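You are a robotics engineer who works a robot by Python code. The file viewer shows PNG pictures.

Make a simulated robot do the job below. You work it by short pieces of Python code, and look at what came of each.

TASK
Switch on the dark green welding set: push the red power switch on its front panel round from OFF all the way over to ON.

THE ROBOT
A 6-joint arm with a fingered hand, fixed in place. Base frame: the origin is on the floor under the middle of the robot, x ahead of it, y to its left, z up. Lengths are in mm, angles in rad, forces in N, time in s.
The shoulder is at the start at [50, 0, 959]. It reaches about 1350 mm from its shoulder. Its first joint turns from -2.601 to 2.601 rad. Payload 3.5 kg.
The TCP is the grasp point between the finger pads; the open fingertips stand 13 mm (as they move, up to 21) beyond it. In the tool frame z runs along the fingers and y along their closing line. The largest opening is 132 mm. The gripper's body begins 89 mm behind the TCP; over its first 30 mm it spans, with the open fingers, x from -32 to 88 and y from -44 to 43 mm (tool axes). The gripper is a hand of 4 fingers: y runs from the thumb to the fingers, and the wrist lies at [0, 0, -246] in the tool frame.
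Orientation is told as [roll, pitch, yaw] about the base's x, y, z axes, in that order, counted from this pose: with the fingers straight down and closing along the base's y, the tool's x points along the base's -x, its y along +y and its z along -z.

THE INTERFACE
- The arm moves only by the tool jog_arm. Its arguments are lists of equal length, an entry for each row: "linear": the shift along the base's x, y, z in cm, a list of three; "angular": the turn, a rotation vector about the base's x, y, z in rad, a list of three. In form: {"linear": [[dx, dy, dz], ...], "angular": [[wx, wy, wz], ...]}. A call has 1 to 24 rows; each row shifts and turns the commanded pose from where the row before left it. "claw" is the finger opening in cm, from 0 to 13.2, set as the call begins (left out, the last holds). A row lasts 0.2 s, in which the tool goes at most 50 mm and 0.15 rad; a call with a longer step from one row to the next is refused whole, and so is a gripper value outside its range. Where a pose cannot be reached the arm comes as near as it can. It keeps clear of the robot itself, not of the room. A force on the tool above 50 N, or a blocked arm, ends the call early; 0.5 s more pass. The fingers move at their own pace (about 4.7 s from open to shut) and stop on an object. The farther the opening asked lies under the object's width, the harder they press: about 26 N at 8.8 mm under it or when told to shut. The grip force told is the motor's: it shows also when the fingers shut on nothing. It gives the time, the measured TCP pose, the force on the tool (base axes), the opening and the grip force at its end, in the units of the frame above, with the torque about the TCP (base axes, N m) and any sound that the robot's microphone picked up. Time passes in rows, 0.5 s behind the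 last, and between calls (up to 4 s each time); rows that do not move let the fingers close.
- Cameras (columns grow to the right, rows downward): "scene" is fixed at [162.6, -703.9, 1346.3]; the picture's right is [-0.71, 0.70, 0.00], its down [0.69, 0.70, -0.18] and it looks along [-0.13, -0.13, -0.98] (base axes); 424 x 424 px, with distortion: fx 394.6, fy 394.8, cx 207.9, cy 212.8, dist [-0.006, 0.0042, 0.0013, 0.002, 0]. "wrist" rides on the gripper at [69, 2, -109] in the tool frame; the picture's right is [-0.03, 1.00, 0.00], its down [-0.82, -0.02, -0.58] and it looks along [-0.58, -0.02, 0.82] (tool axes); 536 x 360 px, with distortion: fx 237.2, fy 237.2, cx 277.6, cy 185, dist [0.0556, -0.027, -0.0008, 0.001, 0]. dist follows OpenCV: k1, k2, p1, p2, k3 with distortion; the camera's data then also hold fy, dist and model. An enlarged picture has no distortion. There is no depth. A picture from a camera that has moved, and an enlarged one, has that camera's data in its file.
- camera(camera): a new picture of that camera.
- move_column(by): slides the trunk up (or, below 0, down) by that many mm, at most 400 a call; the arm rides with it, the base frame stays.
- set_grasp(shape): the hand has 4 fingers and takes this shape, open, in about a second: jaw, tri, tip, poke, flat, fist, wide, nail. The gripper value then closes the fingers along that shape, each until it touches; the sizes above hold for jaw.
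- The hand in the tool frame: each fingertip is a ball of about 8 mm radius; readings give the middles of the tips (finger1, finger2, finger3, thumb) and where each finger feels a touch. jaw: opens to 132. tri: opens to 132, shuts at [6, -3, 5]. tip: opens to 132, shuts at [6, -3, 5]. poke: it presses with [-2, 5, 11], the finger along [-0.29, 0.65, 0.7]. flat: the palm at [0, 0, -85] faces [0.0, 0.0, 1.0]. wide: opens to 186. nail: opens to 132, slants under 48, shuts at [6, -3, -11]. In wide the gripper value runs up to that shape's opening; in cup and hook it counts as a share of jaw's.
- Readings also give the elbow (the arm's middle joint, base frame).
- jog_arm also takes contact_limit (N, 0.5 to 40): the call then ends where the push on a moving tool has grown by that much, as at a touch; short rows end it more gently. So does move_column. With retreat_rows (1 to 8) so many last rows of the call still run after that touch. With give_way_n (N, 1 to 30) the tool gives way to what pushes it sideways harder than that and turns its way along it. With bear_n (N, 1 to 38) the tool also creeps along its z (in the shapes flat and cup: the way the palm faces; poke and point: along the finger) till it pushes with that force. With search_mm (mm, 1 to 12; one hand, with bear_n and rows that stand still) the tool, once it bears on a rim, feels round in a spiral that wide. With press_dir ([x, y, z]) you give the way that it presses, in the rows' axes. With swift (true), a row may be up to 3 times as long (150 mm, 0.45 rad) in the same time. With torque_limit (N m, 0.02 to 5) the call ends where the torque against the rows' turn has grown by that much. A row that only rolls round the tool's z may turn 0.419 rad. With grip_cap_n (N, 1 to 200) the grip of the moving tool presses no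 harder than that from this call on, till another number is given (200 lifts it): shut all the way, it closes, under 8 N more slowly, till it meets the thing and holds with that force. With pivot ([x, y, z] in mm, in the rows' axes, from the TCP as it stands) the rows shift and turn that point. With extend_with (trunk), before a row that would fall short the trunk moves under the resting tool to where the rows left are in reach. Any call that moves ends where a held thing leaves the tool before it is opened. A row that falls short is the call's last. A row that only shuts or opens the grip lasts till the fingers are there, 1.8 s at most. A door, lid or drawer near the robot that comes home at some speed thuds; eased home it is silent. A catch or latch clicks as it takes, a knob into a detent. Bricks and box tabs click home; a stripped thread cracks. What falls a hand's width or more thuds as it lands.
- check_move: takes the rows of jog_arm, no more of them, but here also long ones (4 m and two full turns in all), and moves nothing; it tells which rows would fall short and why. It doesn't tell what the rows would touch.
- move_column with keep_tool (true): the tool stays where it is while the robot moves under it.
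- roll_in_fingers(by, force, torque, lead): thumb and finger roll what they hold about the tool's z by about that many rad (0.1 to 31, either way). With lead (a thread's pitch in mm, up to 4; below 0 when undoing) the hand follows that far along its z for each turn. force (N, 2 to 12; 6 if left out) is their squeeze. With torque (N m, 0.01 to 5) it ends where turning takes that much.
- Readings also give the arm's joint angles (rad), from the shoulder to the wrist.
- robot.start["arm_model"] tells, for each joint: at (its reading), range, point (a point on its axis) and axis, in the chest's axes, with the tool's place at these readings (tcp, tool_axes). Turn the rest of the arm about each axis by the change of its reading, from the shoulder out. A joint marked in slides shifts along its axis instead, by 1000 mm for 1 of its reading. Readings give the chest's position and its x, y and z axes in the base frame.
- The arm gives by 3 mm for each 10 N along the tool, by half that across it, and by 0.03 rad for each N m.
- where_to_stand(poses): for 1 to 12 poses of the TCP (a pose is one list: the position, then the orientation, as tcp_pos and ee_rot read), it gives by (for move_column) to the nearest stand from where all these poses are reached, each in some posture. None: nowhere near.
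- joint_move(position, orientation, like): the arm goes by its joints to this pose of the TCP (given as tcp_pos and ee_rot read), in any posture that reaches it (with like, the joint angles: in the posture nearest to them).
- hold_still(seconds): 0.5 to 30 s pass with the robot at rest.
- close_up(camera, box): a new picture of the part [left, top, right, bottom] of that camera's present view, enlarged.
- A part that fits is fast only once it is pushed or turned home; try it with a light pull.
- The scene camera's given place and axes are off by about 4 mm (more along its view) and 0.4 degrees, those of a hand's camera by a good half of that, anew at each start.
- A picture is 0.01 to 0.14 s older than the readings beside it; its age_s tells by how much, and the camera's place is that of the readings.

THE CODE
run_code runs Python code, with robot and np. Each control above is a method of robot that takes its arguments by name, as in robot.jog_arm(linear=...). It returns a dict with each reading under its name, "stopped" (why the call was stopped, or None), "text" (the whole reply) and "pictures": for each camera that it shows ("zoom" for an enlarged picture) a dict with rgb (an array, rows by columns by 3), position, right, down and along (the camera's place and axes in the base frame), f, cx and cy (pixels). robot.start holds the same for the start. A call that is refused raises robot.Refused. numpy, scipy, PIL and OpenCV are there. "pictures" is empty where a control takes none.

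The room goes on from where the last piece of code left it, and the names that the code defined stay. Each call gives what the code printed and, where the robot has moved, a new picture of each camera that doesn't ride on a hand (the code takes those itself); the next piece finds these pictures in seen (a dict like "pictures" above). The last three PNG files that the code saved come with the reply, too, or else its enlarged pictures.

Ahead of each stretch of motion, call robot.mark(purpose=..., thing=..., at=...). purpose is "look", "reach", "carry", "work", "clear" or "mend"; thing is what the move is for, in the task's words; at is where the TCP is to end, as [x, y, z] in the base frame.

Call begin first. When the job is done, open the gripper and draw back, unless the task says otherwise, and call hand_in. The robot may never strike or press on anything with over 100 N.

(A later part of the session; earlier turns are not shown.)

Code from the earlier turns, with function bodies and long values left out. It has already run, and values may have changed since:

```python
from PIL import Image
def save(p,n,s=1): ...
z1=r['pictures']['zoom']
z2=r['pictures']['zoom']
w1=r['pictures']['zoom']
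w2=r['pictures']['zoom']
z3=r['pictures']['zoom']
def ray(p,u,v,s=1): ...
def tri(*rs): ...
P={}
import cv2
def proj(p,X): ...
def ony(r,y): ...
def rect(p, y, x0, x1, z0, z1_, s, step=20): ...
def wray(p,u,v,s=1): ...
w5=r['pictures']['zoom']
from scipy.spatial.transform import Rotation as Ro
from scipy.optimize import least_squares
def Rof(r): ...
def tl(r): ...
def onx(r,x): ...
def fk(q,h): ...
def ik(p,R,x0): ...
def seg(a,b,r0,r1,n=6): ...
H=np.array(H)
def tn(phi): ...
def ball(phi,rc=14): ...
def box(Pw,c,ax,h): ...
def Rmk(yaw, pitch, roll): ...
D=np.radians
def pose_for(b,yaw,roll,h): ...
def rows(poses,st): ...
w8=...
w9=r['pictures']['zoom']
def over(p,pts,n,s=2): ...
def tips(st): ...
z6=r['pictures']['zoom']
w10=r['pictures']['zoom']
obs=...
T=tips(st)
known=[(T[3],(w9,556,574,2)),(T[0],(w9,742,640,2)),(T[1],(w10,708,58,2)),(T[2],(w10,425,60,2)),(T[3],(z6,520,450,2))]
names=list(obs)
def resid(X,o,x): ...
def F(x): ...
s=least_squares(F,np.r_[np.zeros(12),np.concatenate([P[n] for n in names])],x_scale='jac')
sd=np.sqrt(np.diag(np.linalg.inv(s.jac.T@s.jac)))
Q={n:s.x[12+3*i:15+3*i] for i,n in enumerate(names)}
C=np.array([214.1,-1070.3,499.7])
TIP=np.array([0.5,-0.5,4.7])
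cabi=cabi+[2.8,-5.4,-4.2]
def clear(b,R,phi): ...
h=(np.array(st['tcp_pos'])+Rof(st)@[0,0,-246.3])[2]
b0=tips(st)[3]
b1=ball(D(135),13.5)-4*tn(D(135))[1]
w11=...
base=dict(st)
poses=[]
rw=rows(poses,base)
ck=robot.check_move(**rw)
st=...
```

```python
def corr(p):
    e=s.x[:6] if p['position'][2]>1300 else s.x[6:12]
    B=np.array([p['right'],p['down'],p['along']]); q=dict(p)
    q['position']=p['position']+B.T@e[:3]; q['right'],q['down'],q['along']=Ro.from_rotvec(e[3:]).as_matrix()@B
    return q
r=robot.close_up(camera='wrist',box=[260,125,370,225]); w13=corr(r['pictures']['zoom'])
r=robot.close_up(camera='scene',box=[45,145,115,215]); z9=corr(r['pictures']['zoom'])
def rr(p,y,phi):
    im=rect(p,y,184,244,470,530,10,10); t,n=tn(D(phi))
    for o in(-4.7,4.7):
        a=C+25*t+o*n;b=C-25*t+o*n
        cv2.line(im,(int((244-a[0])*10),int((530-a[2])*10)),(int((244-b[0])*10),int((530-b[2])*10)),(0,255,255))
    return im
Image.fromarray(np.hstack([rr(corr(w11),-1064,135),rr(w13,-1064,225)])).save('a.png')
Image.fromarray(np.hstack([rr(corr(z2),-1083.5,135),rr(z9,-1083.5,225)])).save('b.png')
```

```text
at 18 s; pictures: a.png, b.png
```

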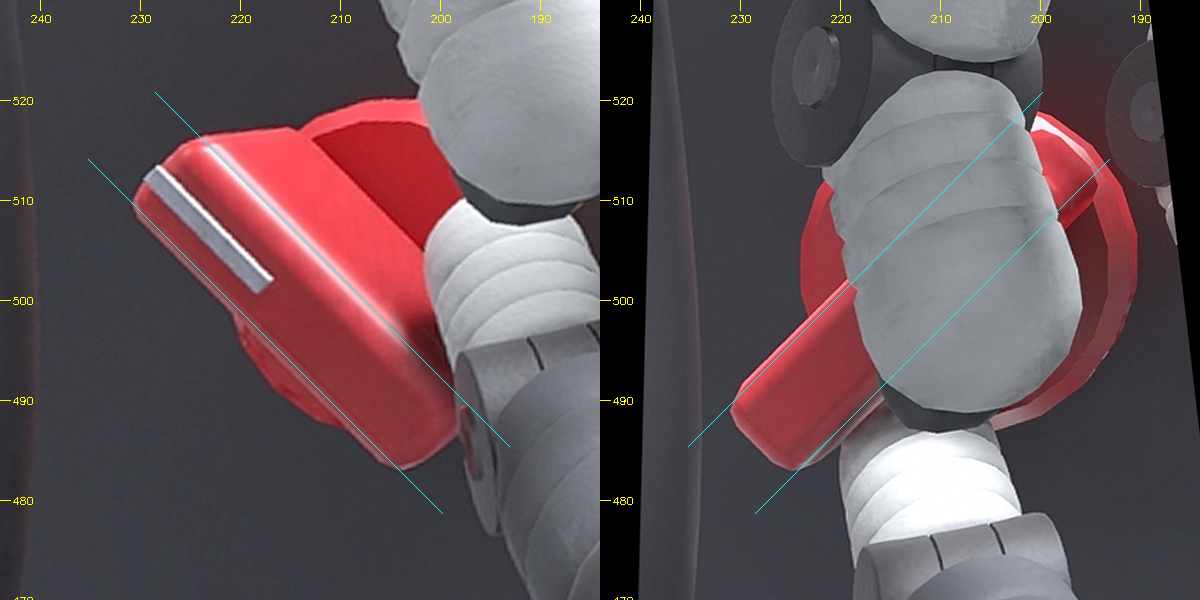

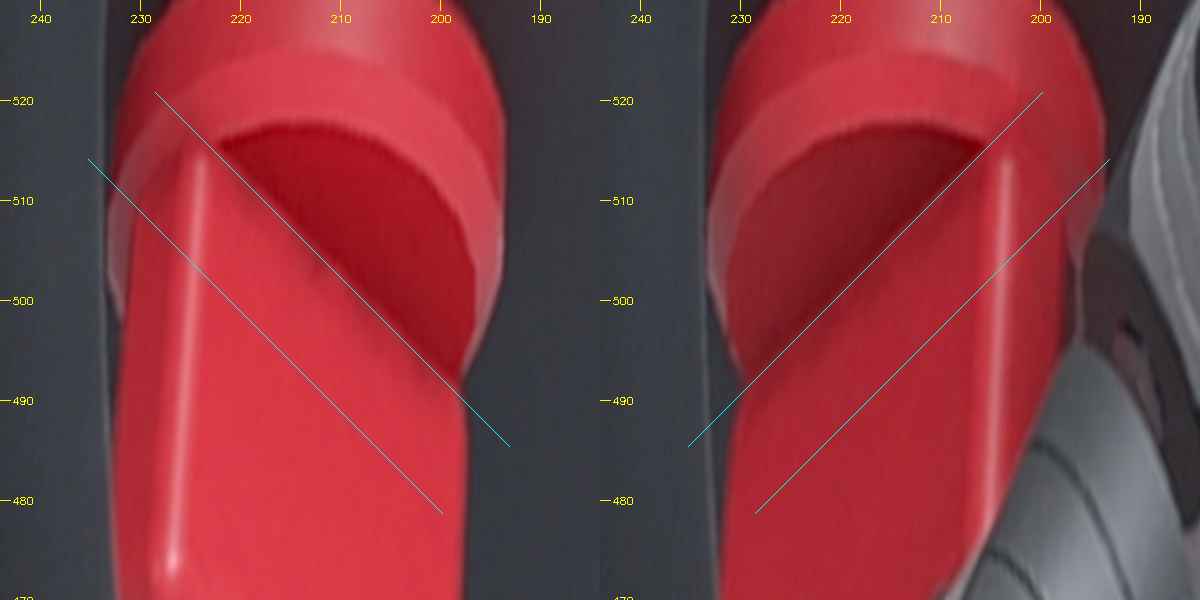

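```python
b0=tips(st)[3]; hh=(np.array(st['tcp_pos'])+Rof(st)@[0,0,-246.3])[2]
TIP=np.array(st['fingertips'][3])
offs=[(-4,2,-1.5),(-12,8,-3),(-25,19,-3),(-42,35,-3),(-62,57,-3),(-82,84,-3),(-100,114,-3),(-115,144,-3),(-126,170,-3),(-133,188,-3),(-136,196,-3)]
poses=[pose_for(b0+o,D(54),D(-83),hh) for o in np.array(offs)]
cl=np.array([clear(b0+o,ps[1],D(225)) for o,ps in zip(np.array(offs),poses)]);print(cl)
rw=rows(poses,st);print(rw['linear'][0],rw['angular'][0]);ck=robot.check_move(**rw);print(ck['text'])
if 'would fall short' not in ck['text'] and cl.min()>4:
    robot.mark(purpose='clear',thing='red power switch',at=[round(v) for v in poses[-1][0]])
    r=robot.jog_arm(**rw);print(r['text']);st=r
    if r['stopped'] is None:
        r=robot.set_grasp(shape='jaw');print(r['text']);st=r
    r=robot.camera(camera='wrist'); save(r['pictures']['wrist'],'a.png',2)
    r=robot.close_up(camera='scene',box=[0,80,180,260]); z10=r['pictures']['zoom']
    Image.fromarray(np.hstack([z1['rgb'],z10['rgb']]).astype('uint8')).resize((1272,636),Image.LANCZOS).save('b.png')
    r=robot.close_up(camera='scene',box=[45,145,115,215]); z11=corr(r['pictures']['zoom'])
    Image.fromarray(np.hstack([rr(corr(z2),-1062.6,135),rr(z11,-1062.6,225)])).save('c.png')
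```

```text
[[ 12.05   8.49  25.88   6.84]
 [ 17.55  14.36  25.78  14.  ]
 [ 25.77  25.36  29.49  28.44]
 [ 35.2   41.36  35.51  50.39]
 [ 53.11  63.36  39.96  76.64]
 [ 78.84  90.36  59.63 107.86]
 [106.26 120.36  88.86 141.19]
 [132.96 150.36 118.86 173.4 ]
 [156.61 176.36 144.86 199.83]
 [173.31 194.36 162.86 217.98]
 [180.81 202.36 170.86 226.04]]
[-0.39730381103470336, 0.2024924976516786, -0.14658613652132998] [0.004655216508887907, 0.004361808420687718, -0.006861182579302693]
every row is in reach
fingertips at the last pose, as now bent (base frame): [[62.0, -843.0, 502.0], [40.0, -871.0, 498.0], [36.0, -865.0, 477.0], [79.0, -875.0, 479.0]]
time: 21.0
tcp_pos: [73.6, -872.7, 479.8]
ee_rot: [1.248, 0.121, -2.243]
ft_force: [0.3, -0.2, 0.0]
moment: [-0.02, 0.02, -0.02]
finger_gap: 0.1
grip_force: 0.0
shape: poke
fingertips: [[18.6, 10.3, -32.5], [-18.5, 10.2, -33.5], [-18.4, -10.7, -33.0], [-0.4, -0.5, 5.1]]
joint angles: [1.792, 0.0, 0.106, 0.166, 1.223, -1.182, -1.309]
elbow: [-91.8, -636.3, 557.1]
joints allow a turn about the tool's z of: [4.189, -1.571]
trunk travel left (down, up): [-224.0, 746.0]
chest position: [-0.2, -0.5, 556.7]
chest axes: [[1.0, 0.0, 0.0], [0.0, 1.0, 0.0], [0.0, 0.0, 1.0]]
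time: 21.9
tcp_pos: [73.7, -872.7, 479.8]
ee_rot: [1.248, 0.121, -2.243]
ft_force: [0.5, -0.7, 0.0]
moment: [-0.01, 0.03, -0.01]
finger_gap: 129.1
grip_force: 0.0
shape: jaw
fingertips: [[17.5, 73.6, 5.6], [-18.0, 72.9, 5.9], [-17.7, -72.8, 6.0], [16.6, -72.0, 6.6]]
joint angles: [1.791, 0.0, 0.106, 0.166, 1.223, -1.182, -1.309]
elbow: [-91.8, -636.3, 557.1]
trunk travel left (down, up): [-224.0, 746.0]
chest position: [-0.2, -0.5, 556.7]
chest axes: [[1.0, 0.0, 0.0], [0.0, 1.0, 0.0], [0.0, 0.0, 1.0]]
at 22 s; pictures: scene, a.png, b.png, c.png
```

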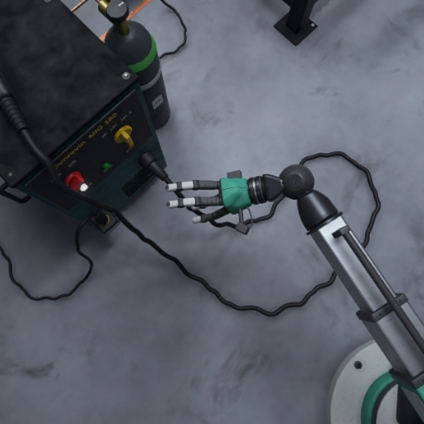

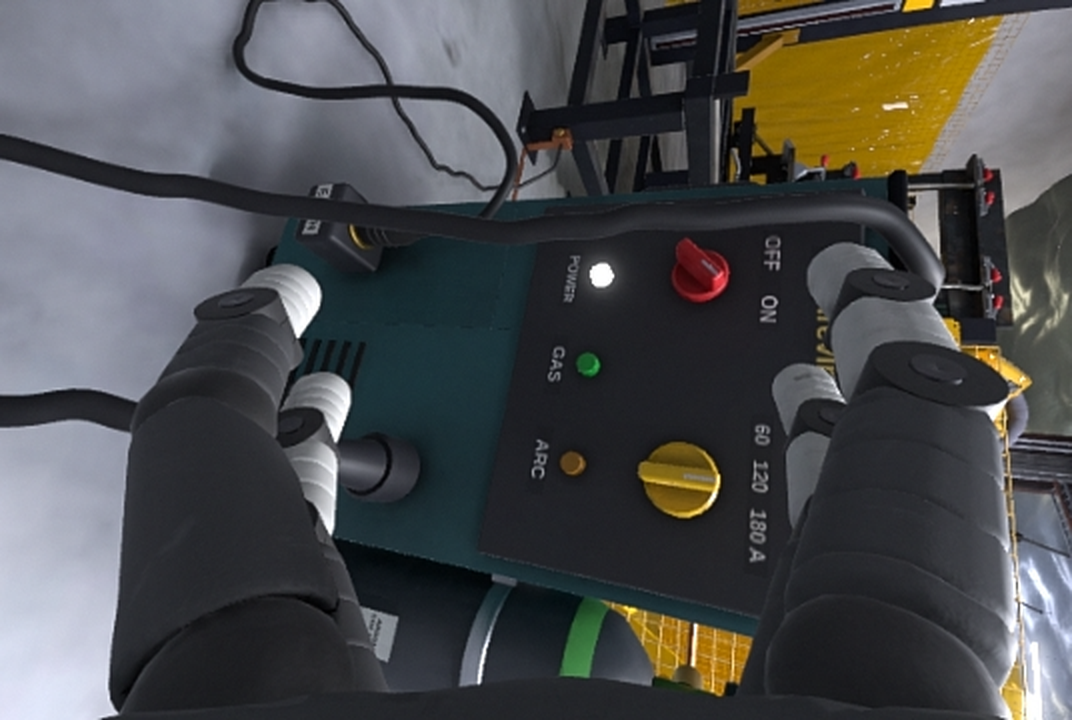

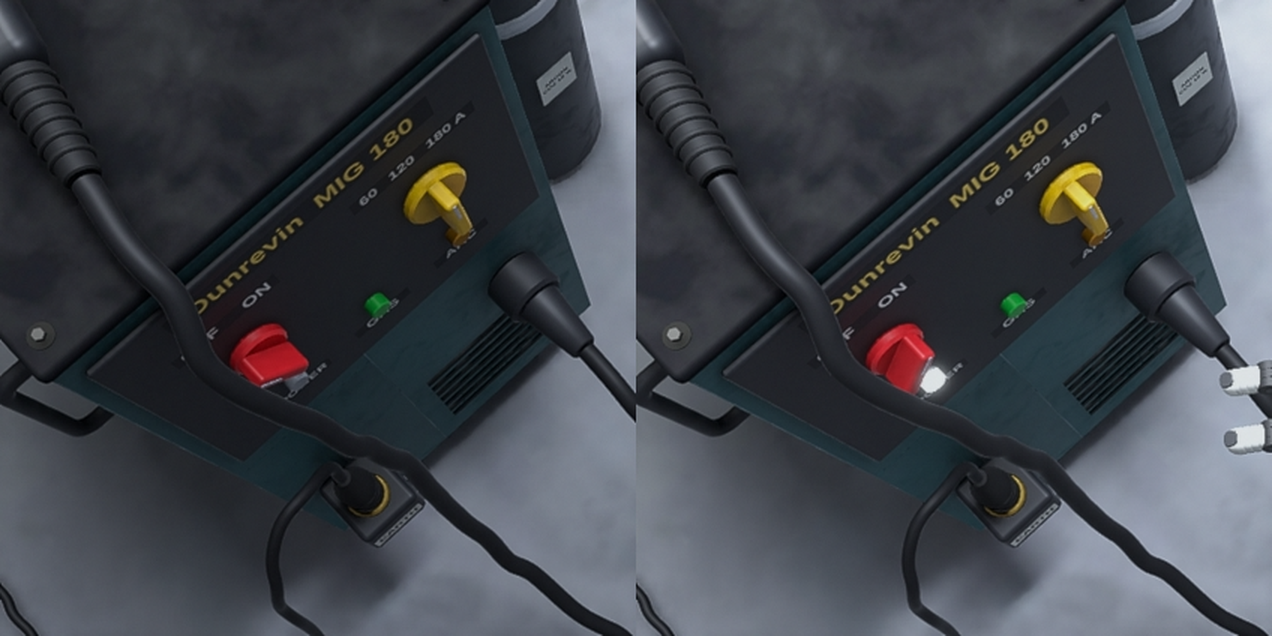

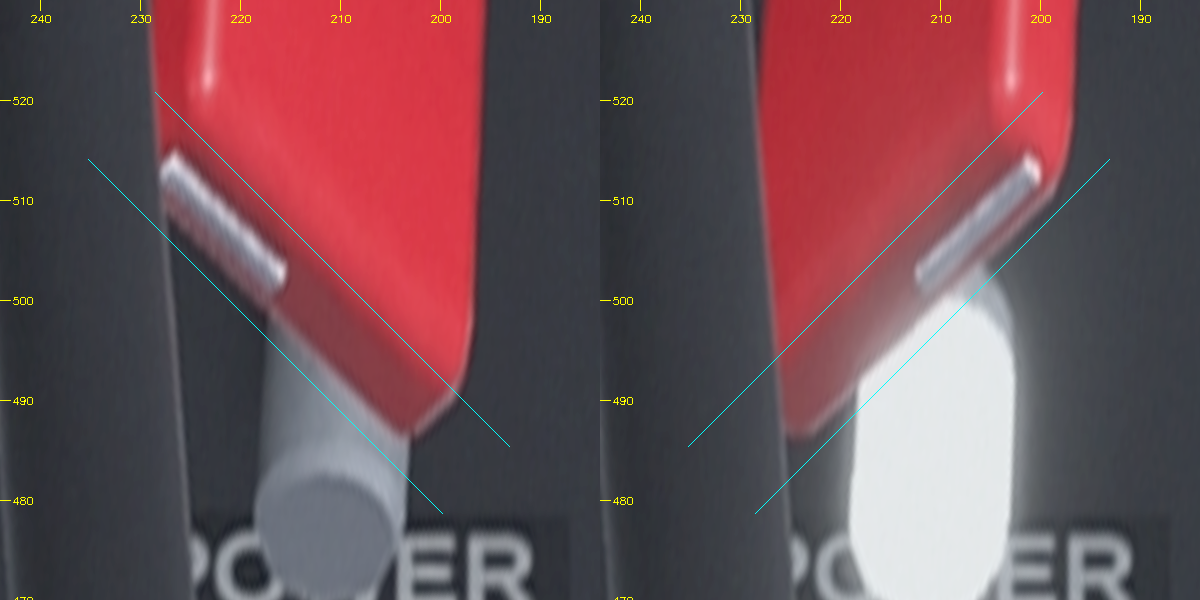

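Request:
hand_in()

```text
Handed in.
```

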